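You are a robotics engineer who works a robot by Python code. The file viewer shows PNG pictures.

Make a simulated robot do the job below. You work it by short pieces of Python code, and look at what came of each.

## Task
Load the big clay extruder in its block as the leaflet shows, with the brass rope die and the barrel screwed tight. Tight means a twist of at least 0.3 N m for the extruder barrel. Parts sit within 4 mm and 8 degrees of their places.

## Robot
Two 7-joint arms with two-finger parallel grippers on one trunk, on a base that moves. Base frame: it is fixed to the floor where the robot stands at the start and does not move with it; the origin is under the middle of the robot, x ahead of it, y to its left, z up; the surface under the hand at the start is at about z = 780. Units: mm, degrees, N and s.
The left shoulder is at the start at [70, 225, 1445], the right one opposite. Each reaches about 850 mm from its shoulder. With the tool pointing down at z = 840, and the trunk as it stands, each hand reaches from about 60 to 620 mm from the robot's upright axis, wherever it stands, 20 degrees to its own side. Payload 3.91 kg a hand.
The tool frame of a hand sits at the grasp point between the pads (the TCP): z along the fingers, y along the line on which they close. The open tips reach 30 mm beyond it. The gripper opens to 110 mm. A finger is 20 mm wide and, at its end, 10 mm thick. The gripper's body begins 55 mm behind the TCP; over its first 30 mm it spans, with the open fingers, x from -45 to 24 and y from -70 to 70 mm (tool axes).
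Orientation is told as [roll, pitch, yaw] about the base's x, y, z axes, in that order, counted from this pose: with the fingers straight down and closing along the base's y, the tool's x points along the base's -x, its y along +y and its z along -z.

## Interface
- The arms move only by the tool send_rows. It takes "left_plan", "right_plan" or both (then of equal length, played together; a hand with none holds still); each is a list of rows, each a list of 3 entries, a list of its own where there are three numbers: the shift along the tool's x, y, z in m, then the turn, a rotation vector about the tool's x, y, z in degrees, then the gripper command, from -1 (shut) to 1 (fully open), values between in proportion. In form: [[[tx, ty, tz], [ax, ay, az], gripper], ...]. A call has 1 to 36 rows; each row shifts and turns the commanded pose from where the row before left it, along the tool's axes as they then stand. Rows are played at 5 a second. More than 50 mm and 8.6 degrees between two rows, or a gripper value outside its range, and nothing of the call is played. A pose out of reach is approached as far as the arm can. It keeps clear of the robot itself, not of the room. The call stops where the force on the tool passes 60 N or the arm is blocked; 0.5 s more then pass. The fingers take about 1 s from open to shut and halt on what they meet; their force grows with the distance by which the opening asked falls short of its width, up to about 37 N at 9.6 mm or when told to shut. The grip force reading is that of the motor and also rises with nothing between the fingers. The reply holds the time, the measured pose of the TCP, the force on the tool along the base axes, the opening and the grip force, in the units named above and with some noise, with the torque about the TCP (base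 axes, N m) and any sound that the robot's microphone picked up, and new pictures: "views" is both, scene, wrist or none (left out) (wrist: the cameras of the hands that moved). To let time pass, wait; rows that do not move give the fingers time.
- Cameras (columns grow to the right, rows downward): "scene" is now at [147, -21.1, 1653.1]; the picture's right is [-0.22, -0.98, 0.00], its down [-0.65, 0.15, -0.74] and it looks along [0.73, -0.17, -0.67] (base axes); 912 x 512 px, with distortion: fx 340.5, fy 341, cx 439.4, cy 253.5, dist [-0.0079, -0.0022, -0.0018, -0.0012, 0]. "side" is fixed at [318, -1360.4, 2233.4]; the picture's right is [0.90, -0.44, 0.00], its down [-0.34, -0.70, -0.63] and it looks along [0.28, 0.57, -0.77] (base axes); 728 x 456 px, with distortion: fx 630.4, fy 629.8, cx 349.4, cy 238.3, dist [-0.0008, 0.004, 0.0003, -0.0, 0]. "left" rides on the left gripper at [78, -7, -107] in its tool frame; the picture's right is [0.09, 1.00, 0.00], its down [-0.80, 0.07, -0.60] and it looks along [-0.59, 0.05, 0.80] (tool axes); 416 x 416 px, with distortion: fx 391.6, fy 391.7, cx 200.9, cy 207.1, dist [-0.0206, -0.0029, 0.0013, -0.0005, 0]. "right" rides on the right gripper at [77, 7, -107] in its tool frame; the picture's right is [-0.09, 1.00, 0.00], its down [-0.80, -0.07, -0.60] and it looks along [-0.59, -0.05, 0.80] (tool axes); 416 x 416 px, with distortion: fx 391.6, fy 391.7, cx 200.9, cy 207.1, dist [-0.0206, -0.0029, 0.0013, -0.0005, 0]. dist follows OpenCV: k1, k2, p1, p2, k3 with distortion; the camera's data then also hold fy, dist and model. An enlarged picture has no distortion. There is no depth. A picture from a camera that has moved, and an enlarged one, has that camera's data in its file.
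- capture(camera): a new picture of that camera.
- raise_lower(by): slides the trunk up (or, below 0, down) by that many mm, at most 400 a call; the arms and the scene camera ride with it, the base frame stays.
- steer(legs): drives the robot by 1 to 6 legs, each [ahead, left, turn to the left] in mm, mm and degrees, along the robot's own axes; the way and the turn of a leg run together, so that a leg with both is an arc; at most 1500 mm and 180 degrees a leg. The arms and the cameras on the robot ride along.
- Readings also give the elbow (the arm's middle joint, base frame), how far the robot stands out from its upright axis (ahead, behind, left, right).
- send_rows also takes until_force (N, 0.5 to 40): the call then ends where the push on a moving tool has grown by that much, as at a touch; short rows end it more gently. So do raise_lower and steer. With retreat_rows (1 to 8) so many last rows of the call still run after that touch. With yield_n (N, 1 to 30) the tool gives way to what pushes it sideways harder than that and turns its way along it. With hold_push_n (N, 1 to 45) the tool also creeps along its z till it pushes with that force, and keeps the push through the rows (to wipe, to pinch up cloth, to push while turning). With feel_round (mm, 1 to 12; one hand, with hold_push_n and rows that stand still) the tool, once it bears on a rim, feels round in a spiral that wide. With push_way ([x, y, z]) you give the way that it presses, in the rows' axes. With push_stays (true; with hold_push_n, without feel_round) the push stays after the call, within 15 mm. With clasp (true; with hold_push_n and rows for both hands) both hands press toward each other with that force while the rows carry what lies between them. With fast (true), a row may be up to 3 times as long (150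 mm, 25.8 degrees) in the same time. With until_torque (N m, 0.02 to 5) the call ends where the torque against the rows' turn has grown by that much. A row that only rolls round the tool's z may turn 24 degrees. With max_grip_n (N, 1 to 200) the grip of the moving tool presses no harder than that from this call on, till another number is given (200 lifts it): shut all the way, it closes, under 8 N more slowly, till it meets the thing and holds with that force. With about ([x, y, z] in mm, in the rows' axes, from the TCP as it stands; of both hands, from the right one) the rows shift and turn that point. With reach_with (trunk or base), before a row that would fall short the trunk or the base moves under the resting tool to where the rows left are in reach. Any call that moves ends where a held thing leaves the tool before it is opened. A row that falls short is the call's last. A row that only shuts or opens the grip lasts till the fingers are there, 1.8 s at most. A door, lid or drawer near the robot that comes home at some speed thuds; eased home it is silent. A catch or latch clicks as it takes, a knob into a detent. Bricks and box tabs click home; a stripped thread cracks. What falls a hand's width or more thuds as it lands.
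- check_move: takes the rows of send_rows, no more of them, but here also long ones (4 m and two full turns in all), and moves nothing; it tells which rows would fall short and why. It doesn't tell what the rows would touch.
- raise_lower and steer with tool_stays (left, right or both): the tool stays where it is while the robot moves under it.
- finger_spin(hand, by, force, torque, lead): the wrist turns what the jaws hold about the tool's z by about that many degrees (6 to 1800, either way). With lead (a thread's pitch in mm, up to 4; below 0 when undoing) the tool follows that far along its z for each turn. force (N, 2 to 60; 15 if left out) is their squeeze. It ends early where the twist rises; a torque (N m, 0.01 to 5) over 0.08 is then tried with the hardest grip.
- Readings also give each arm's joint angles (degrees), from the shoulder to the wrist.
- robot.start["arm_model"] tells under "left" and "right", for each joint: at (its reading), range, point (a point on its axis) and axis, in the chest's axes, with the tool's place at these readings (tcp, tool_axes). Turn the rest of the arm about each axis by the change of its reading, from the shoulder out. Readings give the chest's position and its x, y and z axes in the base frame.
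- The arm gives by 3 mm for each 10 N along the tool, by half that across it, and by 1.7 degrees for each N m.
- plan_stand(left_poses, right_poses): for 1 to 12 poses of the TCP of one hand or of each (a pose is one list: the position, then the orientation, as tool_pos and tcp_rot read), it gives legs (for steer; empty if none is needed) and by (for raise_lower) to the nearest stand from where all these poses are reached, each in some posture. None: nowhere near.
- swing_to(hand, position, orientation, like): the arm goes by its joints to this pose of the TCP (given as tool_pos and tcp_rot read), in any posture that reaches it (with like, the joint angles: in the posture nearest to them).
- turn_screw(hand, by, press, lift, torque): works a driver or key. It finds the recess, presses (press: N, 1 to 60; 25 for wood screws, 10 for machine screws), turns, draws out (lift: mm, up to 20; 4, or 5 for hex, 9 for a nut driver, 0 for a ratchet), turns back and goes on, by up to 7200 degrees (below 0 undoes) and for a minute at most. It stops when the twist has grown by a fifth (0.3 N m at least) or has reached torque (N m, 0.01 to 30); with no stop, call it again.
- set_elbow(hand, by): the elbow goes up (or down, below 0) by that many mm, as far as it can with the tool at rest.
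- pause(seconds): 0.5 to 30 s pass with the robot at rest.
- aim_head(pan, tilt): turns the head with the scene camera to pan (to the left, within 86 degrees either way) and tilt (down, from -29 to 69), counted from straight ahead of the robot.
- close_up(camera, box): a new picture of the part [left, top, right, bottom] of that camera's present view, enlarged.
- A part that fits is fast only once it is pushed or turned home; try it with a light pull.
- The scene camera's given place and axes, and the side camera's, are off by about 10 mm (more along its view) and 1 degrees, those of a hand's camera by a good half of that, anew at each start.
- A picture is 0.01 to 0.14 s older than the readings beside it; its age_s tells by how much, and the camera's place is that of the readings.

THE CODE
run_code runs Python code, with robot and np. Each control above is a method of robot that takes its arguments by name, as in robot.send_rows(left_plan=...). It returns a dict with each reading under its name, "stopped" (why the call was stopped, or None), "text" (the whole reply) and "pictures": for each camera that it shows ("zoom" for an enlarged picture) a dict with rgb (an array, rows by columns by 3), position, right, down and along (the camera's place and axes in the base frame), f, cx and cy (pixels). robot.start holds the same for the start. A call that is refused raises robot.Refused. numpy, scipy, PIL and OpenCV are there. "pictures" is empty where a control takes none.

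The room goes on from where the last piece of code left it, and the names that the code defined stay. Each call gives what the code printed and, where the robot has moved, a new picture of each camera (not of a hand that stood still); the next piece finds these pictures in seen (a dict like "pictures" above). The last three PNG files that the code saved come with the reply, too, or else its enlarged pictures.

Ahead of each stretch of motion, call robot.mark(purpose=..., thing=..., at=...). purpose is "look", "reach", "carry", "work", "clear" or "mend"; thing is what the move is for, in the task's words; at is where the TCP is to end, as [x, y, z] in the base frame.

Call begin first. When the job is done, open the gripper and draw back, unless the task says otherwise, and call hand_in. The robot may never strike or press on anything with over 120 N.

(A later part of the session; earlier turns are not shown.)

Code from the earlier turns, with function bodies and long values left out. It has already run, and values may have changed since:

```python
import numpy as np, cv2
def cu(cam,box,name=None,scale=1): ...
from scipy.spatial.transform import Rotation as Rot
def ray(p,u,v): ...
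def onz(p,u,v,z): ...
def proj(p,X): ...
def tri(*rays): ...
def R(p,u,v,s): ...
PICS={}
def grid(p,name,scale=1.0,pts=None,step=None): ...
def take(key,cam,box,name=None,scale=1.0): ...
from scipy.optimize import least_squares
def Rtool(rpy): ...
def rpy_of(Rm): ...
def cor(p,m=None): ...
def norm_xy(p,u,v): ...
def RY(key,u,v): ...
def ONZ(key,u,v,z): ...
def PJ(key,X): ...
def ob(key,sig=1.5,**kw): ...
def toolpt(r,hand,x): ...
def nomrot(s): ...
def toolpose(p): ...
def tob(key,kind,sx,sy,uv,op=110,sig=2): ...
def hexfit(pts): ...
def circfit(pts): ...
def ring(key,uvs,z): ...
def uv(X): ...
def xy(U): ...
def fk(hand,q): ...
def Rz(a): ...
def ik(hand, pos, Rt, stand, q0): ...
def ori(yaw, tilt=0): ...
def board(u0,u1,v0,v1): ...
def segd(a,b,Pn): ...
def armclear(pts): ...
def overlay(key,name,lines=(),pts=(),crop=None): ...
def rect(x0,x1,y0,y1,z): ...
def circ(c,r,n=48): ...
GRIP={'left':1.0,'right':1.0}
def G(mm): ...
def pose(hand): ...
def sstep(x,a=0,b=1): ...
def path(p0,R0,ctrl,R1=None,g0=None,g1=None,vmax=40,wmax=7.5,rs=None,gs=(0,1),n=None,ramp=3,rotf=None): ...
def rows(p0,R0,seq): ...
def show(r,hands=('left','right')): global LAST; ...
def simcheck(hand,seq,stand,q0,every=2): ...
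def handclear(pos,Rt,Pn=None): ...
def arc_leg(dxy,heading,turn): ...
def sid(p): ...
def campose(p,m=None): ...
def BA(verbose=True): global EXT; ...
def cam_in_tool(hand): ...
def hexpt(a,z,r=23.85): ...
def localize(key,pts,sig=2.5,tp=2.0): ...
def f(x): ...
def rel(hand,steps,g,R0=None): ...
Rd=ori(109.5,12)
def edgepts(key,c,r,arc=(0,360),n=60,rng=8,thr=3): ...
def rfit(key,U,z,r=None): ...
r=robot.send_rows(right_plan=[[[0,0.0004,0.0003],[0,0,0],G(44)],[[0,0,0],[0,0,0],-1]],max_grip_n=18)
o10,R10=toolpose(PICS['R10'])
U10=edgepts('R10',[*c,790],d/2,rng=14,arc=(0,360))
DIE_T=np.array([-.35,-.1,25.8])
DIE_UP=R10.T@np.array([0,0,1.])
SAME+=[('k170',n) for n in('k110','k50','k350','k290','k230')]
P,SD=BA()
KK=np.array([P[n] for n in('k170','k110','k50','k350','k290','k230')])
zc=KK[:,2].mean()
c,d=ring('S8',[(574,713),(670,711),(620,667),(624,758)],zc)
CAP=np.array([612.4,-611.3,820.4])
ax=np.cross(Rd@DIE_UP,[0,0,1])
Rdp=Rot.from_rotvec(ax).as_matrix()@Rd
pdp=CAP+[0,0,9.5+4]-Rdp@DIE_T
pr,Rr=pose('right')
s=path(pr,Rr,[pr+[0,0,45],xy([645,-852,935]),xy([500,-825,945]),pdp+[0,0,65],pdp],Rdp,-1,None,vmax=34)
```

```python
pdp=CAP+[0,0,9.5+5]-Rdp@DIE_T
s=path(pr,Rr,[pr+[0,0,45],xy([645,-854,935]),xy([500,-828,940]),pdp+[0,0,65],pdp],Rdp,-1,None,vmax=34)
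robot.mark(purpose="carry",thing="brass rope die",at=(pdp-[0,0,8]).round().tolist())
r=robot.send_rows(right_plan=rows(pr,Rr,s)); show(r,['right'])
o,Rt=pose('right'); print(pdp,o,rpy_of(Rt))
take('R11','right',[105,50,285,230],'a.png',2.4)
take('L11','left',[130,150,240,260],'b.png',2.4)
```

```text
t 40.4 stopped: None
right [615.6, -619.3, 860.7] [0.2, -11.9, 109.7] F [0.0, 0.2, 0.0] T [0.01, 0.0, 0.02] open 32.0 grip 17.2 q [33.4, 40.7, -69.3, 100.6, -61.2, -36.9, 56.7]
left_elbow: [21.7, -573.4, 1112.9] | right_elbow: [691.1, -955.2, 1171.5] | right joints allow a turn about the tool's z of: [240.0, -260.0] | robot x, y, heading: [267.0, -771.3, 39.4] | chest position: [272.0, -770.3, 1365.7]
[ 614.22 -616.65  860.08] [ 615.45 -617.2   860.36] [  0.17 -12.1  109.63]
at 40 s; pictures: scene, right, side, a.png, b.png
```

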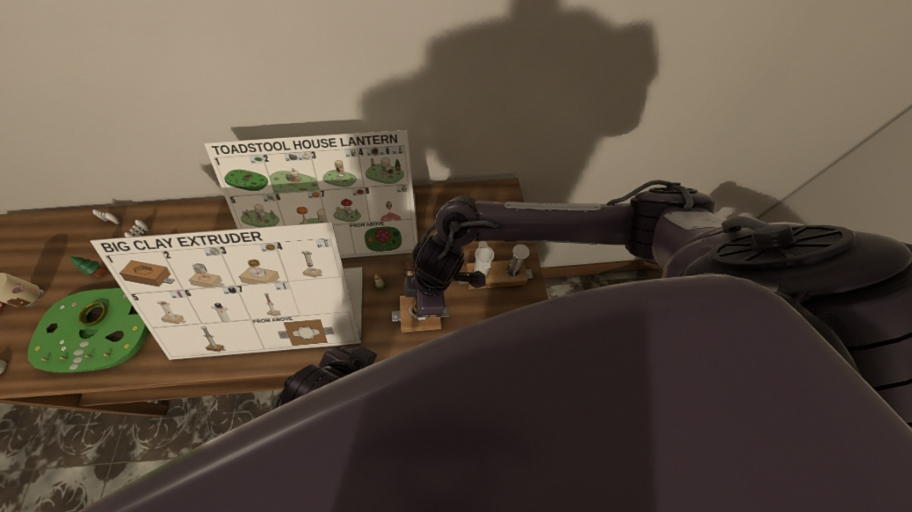

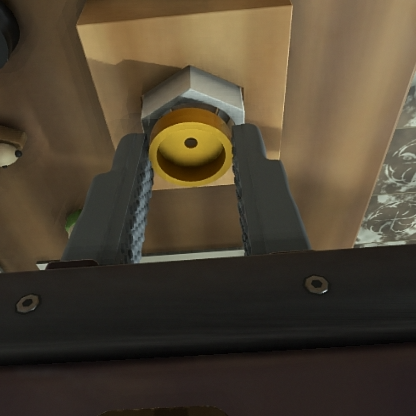

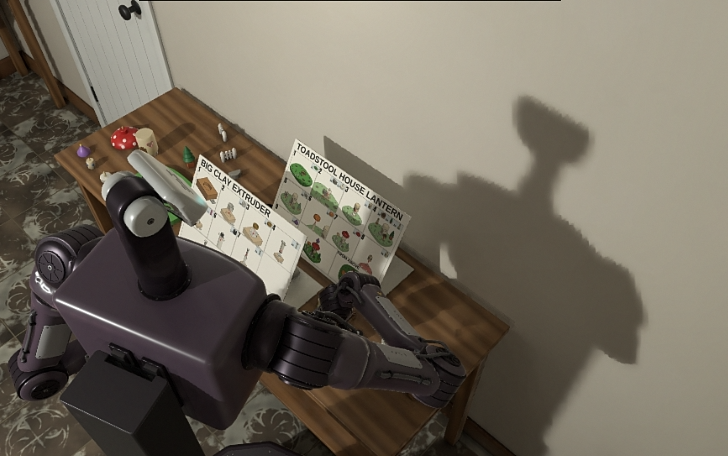

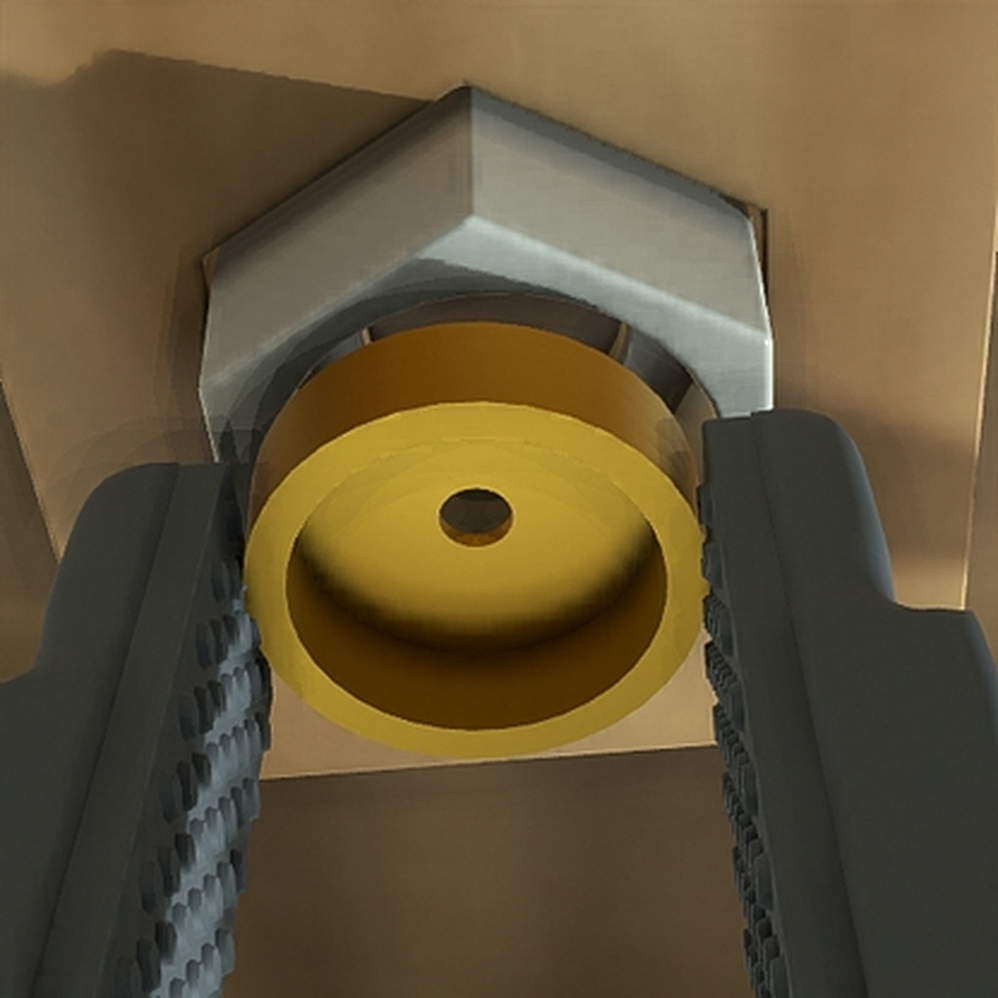

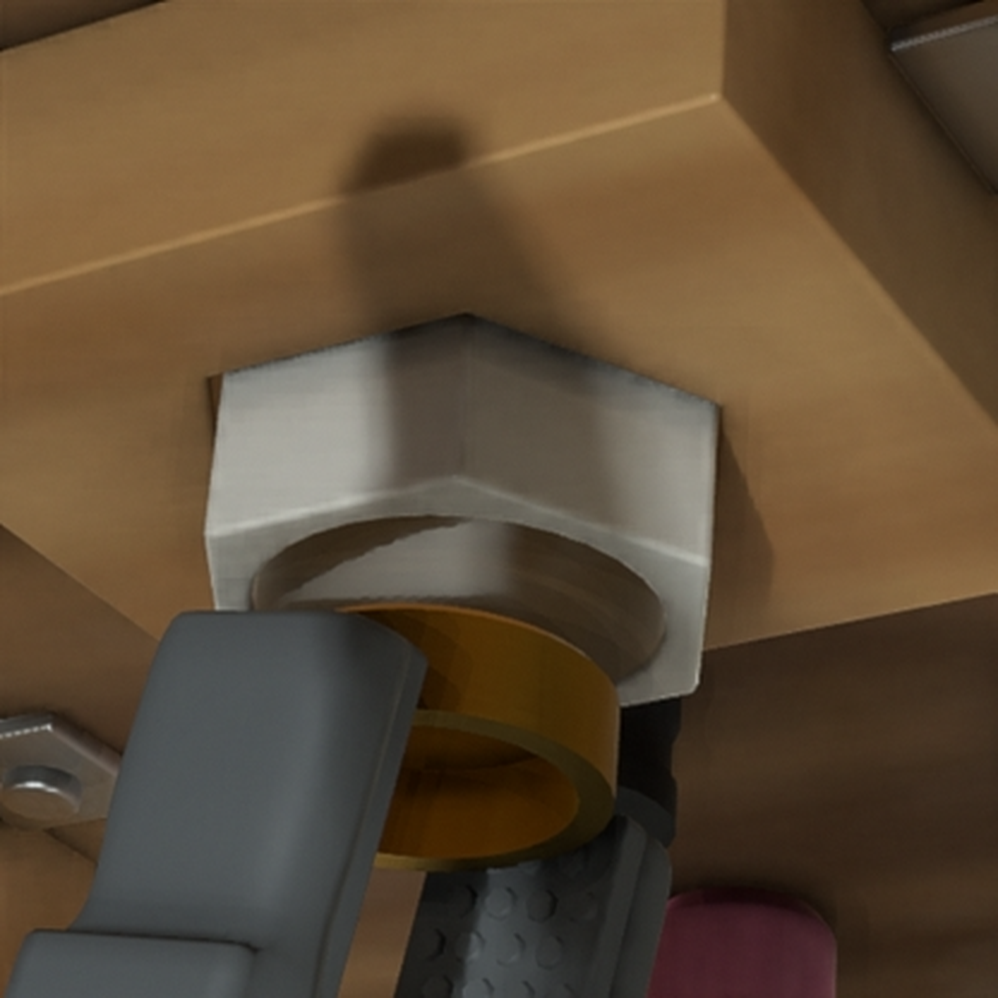

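```python
localize('R11',[('k290',(474,215)),('k230',(773,337)),('k350',(198,389)),('p290',(466,82)),('p230',(768,208)),('p350',(200,258))],sig=3)
localize('L11',[('k170',(459,477)),('k110',(711,563)),('k230',(206,535)),('k50',(699,691)),('b3',(718,96)),('p170',(468,312)),('p110',(721,406)),('p230',(206,378))],sig=3)
def multifit(items,x0,free_r=False):
    # items: (key, uv points, dz, r)
    def f(x):
        out=[]
        for k,U,dz,r in items:
            X=np.array([ONZ(k,*u,x[2]+dz) for u in U]); out+=list(np.linalg.norm(X[:,:2]-x[:2],axis=1)-r)
        return np.array(out)
    s=least_squares(f,x0,loss='cauchy',f_scale=.2); return s.x,float(np.median(np.abs(s.fun)))
c,d=ring('R11',[(244,580),(709,577),(478,401),(476,761)],835); UR=edgepts('R11',[*c,835],d/2,rng=6)
UL=np.array([(420,711),(500,722),(580,759),(614,805),(590,838),(500,866),(440,869),(380,864)])
x,e=multifit([('R11',UR,0,16.35),('L11',UL,0,16.35)],np.r_[c,835]); print(x,e,x-CAP)
for z in (x[2]-1,x[2],x[2]+1): print(z,rfit('R11',UR,z),rfit('L11',UL,z,16.35))
print('bore R',rfit('R11',np.array([(370,320),(440,296),(500,291),(570,301),(630,324),(690,375),(718,412),(300,378)]),CAP[2],17.6))
print('bore L',rfit('L11',edgepts('L11',CAP,17.6,arc=(70,250),rng=8),CAP[2],17.6))
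overlay('L11','a.png',[circ(CAP,17.6),circ(x,16.35),circ(x-[0,0,9.5],16.35),circ([x[0],x[1],CAP[2]],16.35)])
overlay('R11','b.png',[circ(CAP,17.6),circ(x,16.35),circ(x-[0,0,9.5],16.35),circ([x[0],x[1],CAP[2]],16.35)])
```

```text
R11 shot [-0.03 -0.04  0.01 -0.59 -1.2  -3.15] res [ 5.24 -2.01  2.66 -2.67 -5.3  -5.7  -0.53  3.19 -1.05  2.7  -1.63  4.83]
L11 shot [ 0.02 -0.01  0.05  0.46 -0.11 -0.36] res [-0.02 -0.97 -0.57  0.91 -2.72 -1.97  0.48 -0.96  1.99  1.73 -1.24  0.88
  1.27 -0.34  0.76  0.45]
[ 614.9  -614.1   836.04] 0.07135176441634883 [ 2.5  -2.8  15.64]
835.0378643730046 (array([ 614.69, -613.24]), np.float64(33.11223122970678), 0.01816685042410171, 57) (array([ 616.3 , -615.06]), 32.7, 0.2711375127072255, 8)
836.0378643730046 (array([ 614.9 , -614.09]), np.float64(32.82829239797346), 0.018096350797542016, 57) (array([ 614.1, -614.8]), 32.7, 0.4078435636641631, 8)
837.0378643730046 (array([ 615.11, -614.93]), np.float64(32.54435488872133), 0.018025965698214463, 57) (array([ 611.61, -613.59]), 32.7, 0.0853865537798626, 8)
bore R (array([ 612.59, -611.39]), 35.2, 0.030057682915156647, 8)
bore L (array([ 612.41, -611.56]), 35.2, 0.04980961914294468, 57)
at 40 s; pictures: a.png, b.png
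```

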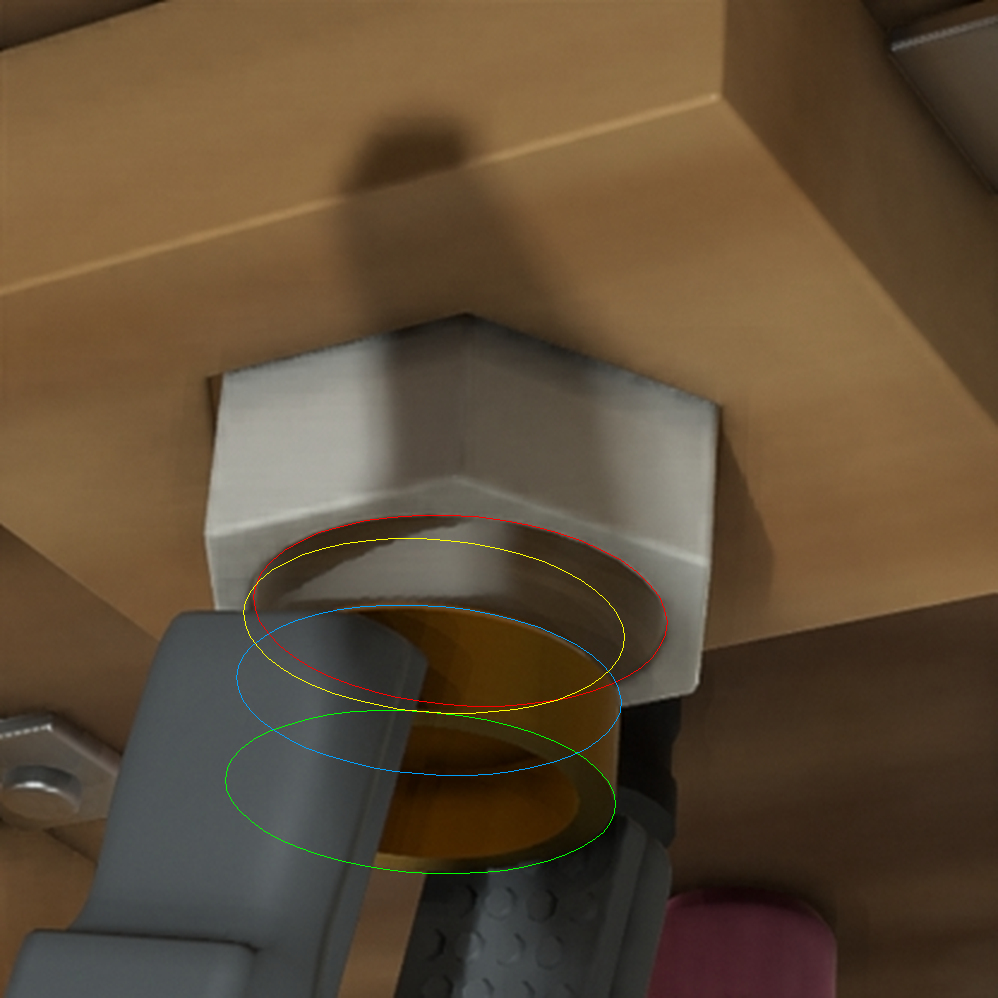

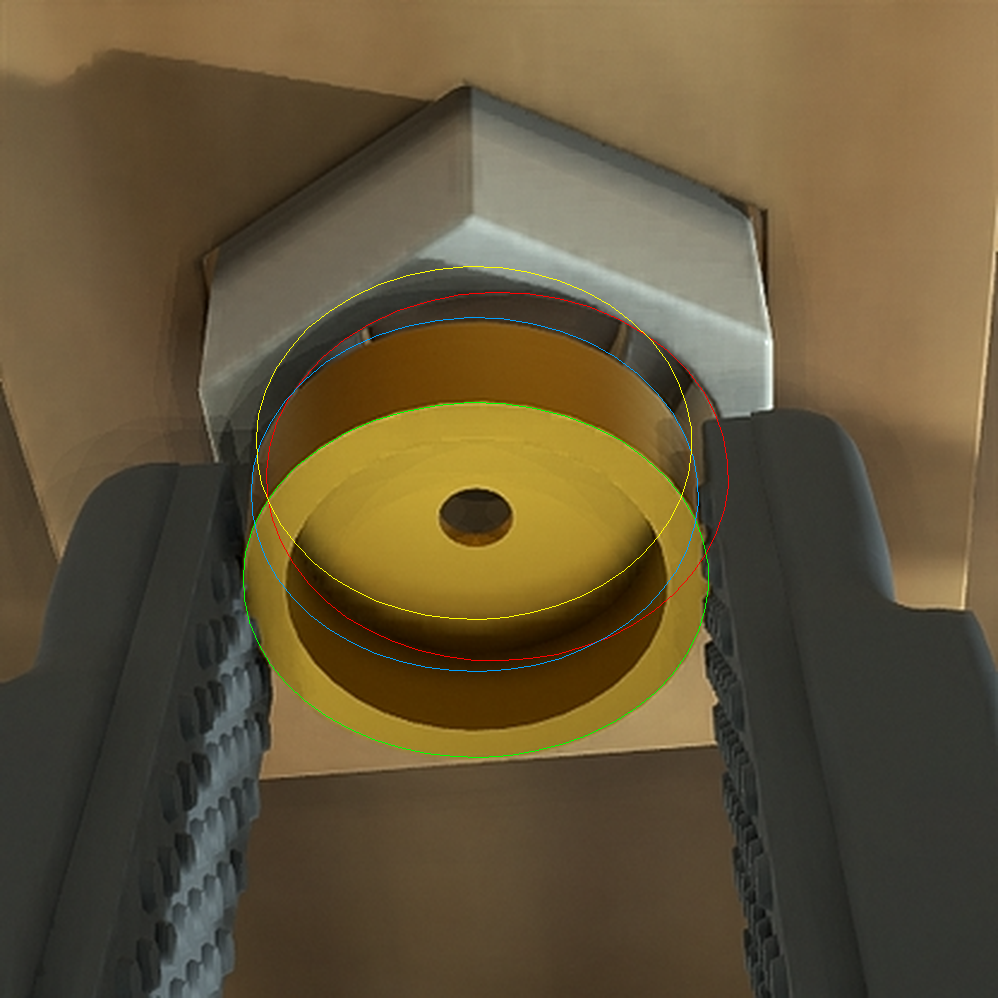

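```python
r=robot.send_rows(right_plan=rel('right',[[-1.5,1.6,-2.0],[-.9,1.1,-2.4]],-1)); show(r,['right'])
take('R12','right',[105,50,285,230],'a.png',2.4)
take('L12','left',[130,150,240,260],'b.png',2.4)
```

```text
t 41.3 stopped: None
right [612.3, -616.6, 854.2] [0.1, -11.8, 109.5] F [0.3, 0.3, 0.0] T [0.01, 0.0, -0.01] open 32.0 grip 17.2 q [33.2, 39.9, -69.7, 99.5, -60.2, -37.3, 56.0]
left_elbow: [21.7, -573.4, 1112.9] | right_elbow: [684.4, -952.7, 1163.3] | right joints allow a turn about the tool's z of: [240.0, -260.0] | robot x, y, heading: [267.0, -771.3, 39.4] | chest position: [271.9, -770.3, 1365.7]
at 41 s; pictures: scene, right, side, a.png, b.png
```

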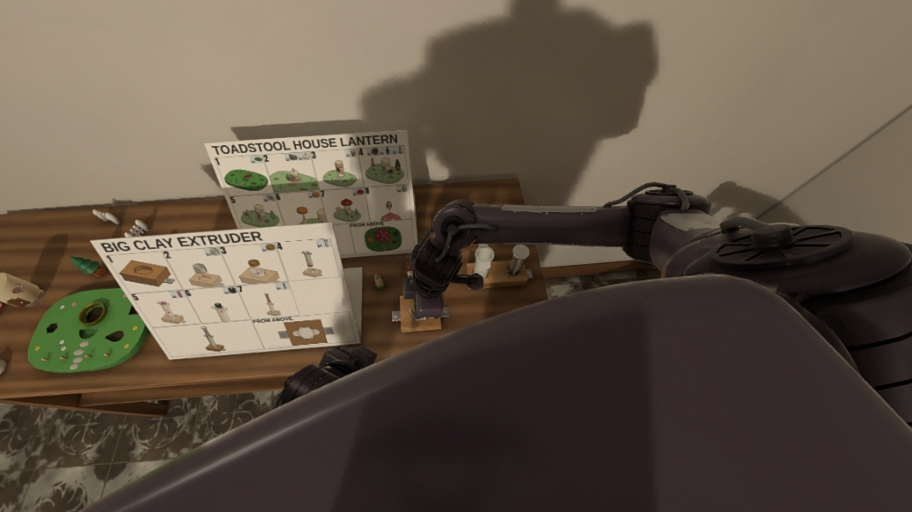

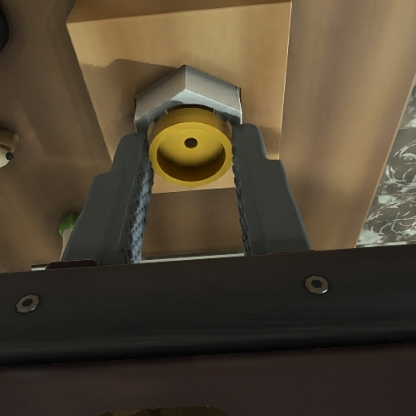

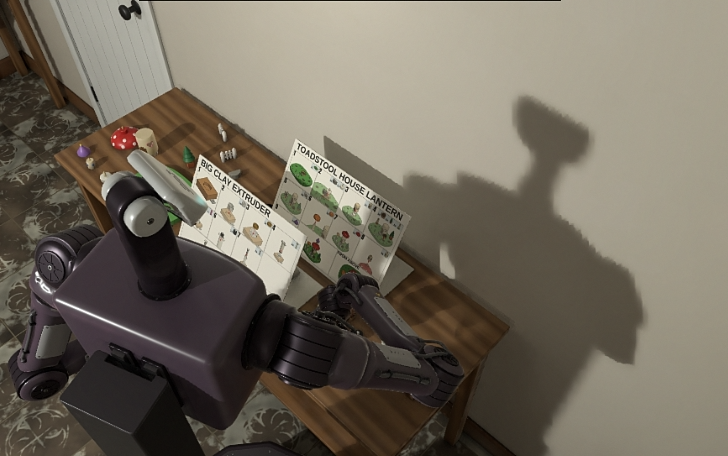

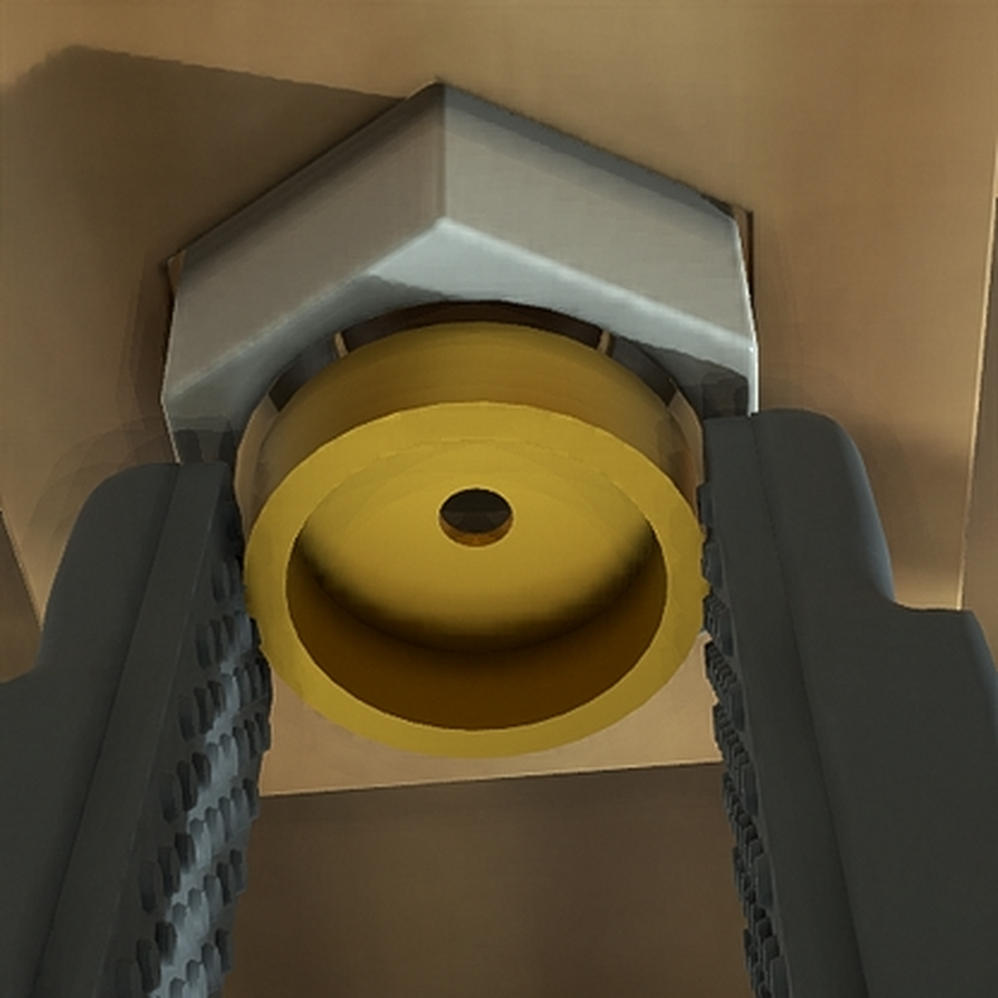

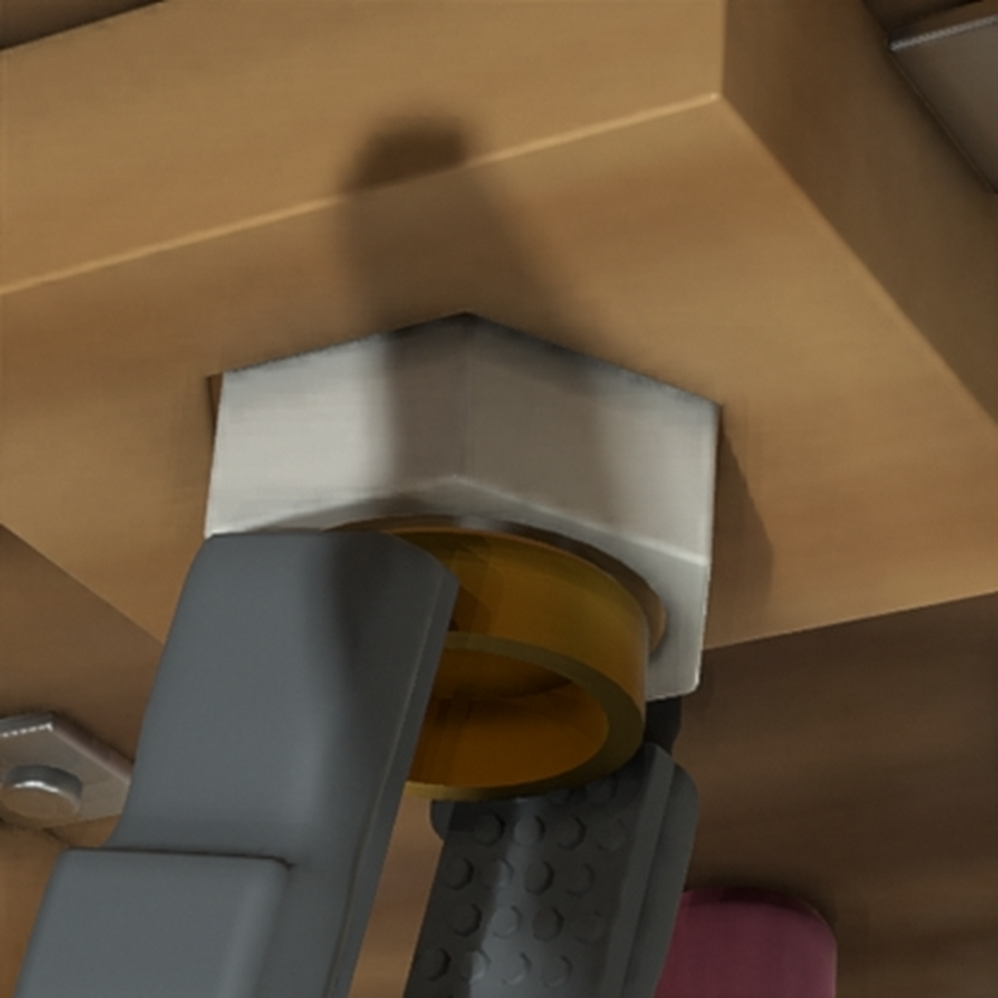

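```python
r=robot.send_rows(right_plan=rel('right',[[0,0,-1.6],[0,0,-1.2],[0,0,-.7]],-1),until_force=2.5); show(r,['right'])
take('R13','right',[105,50,285,230],'a.png',2.4)
take('L13','left',[130,150,240,260],'b.png',2.4)
```

```text
t 42.1 stopped: None
right [612.9, -616.5, 853.5] [0.1, -11.8, 109.7] F [-0.4, 0.0, 2.9] T [-0.02, -0.01, 0.01] open 32.0 grip 17.7 q [33.1, 39.8, -69.9, 99.2, -59.7, -37.3, 55.5]
left_elbow: [21.7, -573.4, 1112.9] | right_elbow: [683.6, -953.6, 1164.7] | right joints allow a turn about the tool's z of: [240.0, -260.0] | robot x, y, heading: [267.0, -771.3, 39.4] | chest position: [271.9, -770.4, 1365.7]
at 42 s; pictures: scene, side, a.png, b.png
```

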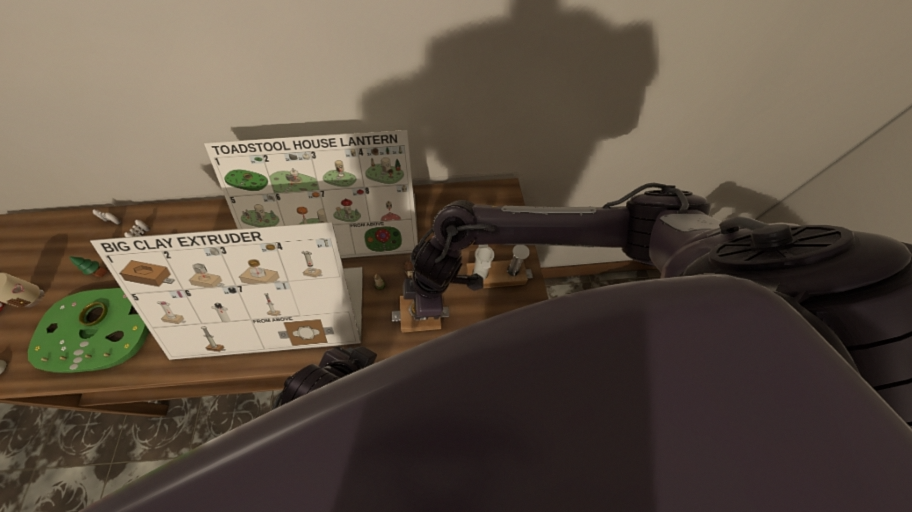

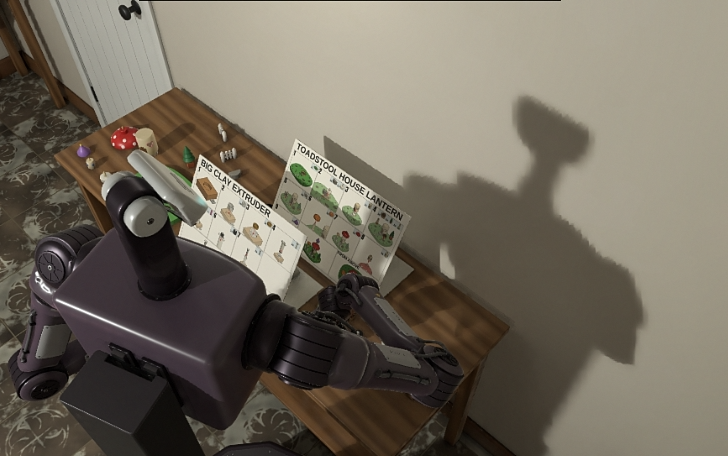

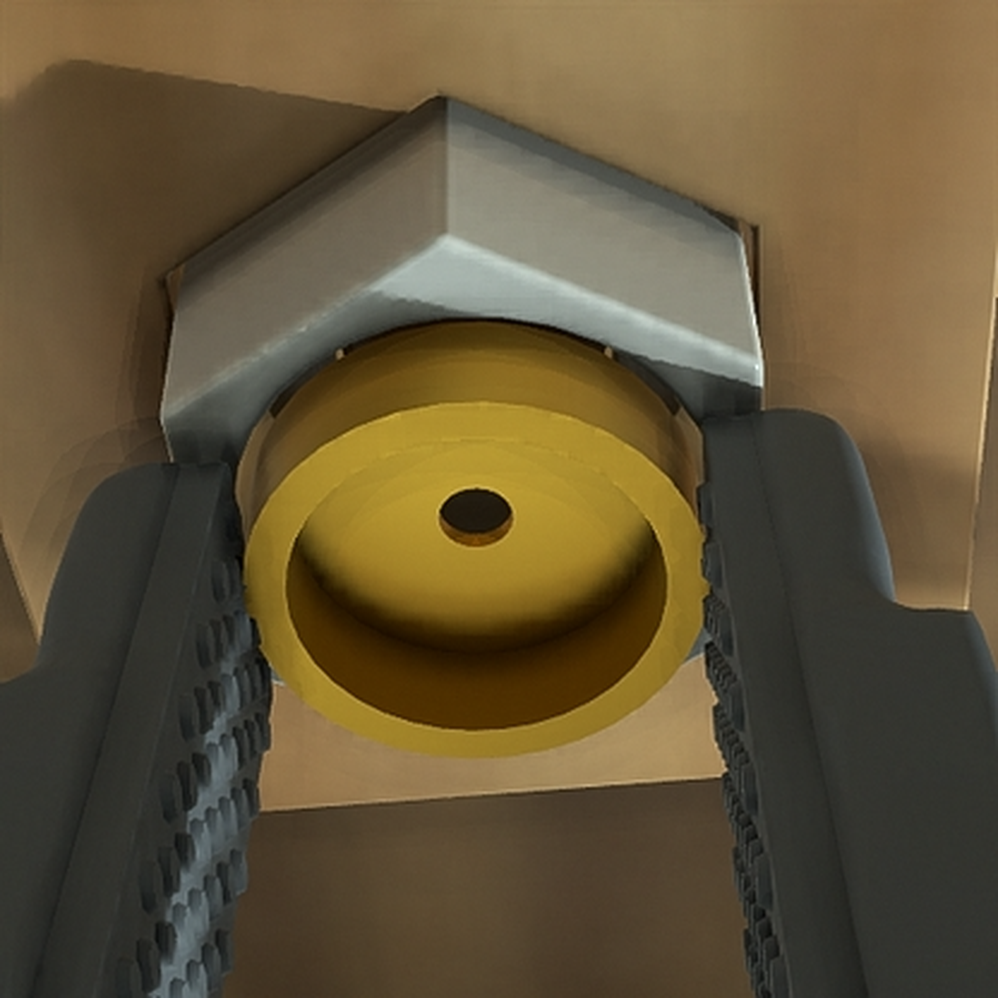

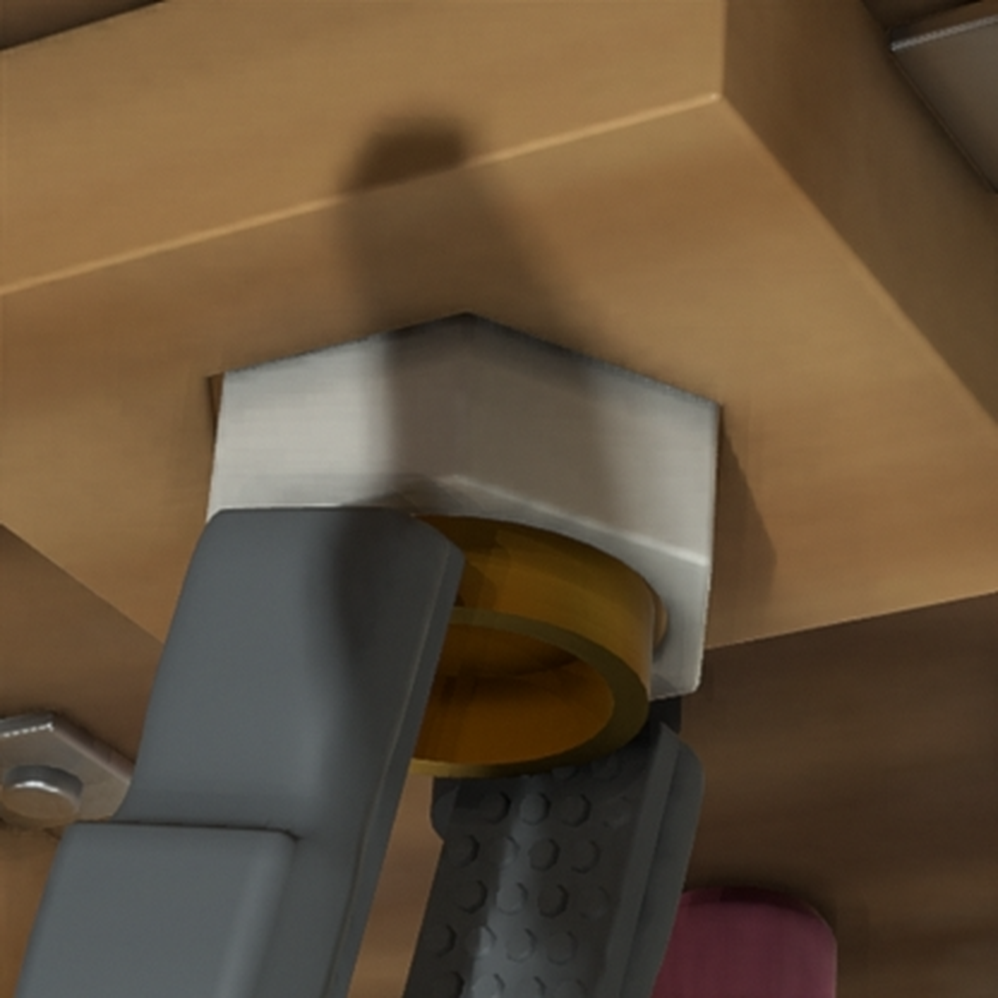

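```python
localize('R13',[('k290',(448,235)),('k230',(763,360)),('k350',(161,417)),('p290',(441,93)),('p230',(760,226)),('p350',(163,276))],sig=3)
localize('L13',[('k170',(459,477)),('k110',(711,563)),('k50',(699,691)),('b3',(718,96)),('p170',(468,312)),('p110',(721,406)),('p230',(206,378))],sig=3)
UL=np.array([(463,607),(540,621),(610,653),(649,705),(625,742),(540,771),(480,777),(412,771)])
x,e=multifit([('R13',UR,0,16.35),('L13',UL,0,16.35)],np.r_[CAP[:2],829]); print(x,e,x-CAP)
print('bore R',rfit('R13',np.array([(340,349),(400,325),(480,317),(560,329),(610,346),(678,402),(272,408),(240,460)]),CAP[2],17.6))
o,Rc_=campose(PICS['R13']); oc,Rcam=cam_in_tool('right'); Rt=Rc_@Rcam.T; ot=o-Rt@oc
print(ot,rpy_of(Rt),[ot+Rt@np.array([10,y,30]) for y in(16,-16)],'die from tool',ot+Rt@DIE_T)
overlay('L13','a.png',[circ(CAP,17.6),circ(x,16.35),circ(x-[0,0,9.5],16.35),rect(-10,10,16,26,30)@Rt.T+ot,rect(-10,10,-16,-26,30)@Rt.T+ot])
take('S13','scene',[395,285,455,335],'b.png',1.4)
```

```text
R13 shot [-0.06 -0.05  0.02 -1.11  0.19 -2.85] res [ 5.4  -3.16  3.44 -1.28 -6.83 -7.33 -0.3   3.93 -2.01  2.16 -0.42  6.38]
L13 shot [ 0.02 -0.    0.02  0.59 -0.2   0.07] res [-0.55 -1.19 -0.85  0.84  0.16 -0.95  1.86  1.17 -1.71  0.47  1.05 -0.59
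  0.    0.02]
[ 612.38 -611.1   828.15] 0.08577376665787284 [-0.02  0.2   7.75]
bore R (array([ 612.34, -611.2 ]), 35.2, 0.06601701052210984, 8)
[ 614.43 -617.17  853.96] [  0.1  -11.97 109.59] [array([ 600.5 , -625.91,  822.57]), array([ 630.65, -615.17,  822.52])] die from tool [ 612.57 -611.79  828.8 ]
at 42 s; pictures: a.png, b.png
```

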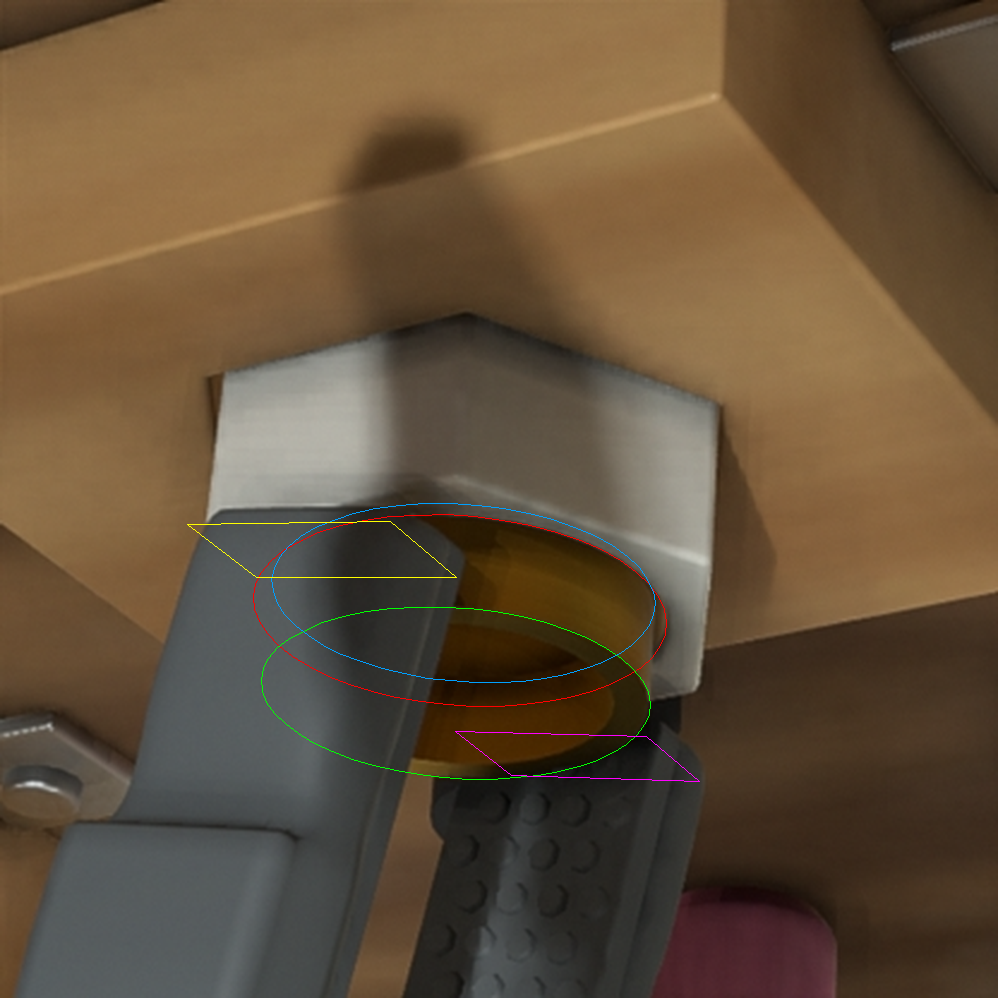

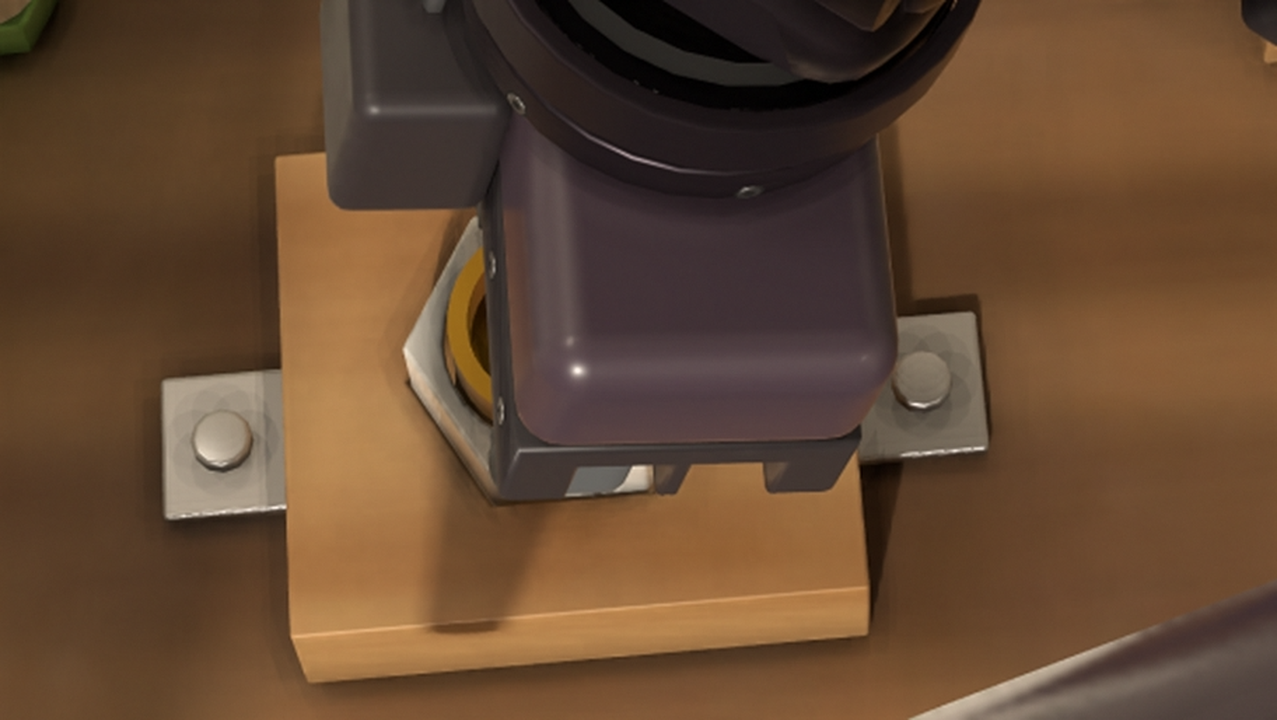

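```python
robot.mark(purpose="clear",thing="brass rope die",at=[614,-617,880])
r=robot.send_rows(right_plan=[[[0,0,0],[0,0,0],G(44)]]); show(r,['right']); GRIP['right']=G(44)
take('R14','right',[105,50,285,230],'a.png',2.4)
take('S14','scene',[395,285,455,335],'b.png',1.4)
```

```text
t 42.9 stopped: None
right [612.6, -616.5, 853.4] [0.1, -11.8, 109.7] F [0.2, -0.3, 1.6] T [-0.01, -0.03, 0.0] open 43.5 grip 0.1 q [33.1, 39.8, -69.9, 99.1, -59.8, -37.3, 55.5]
left_mean force: [0.11, 0.23, -0.26] | left_elbow: [21.7, -573.4, 1112.9] | right_mean force: [0.07, -0.09, 1.76] | right_elbow: [683.6, -953.6, 1164.7] | right joints allow a turn about the tool's z of: [240.0, -260.0] | robot x, y, heading: [267.0, -771.3, 39.4] | chest position: [271.6, -770.5, 1365.7]
at 43 s; pictures: scene, right, side, a.png, b.png
```

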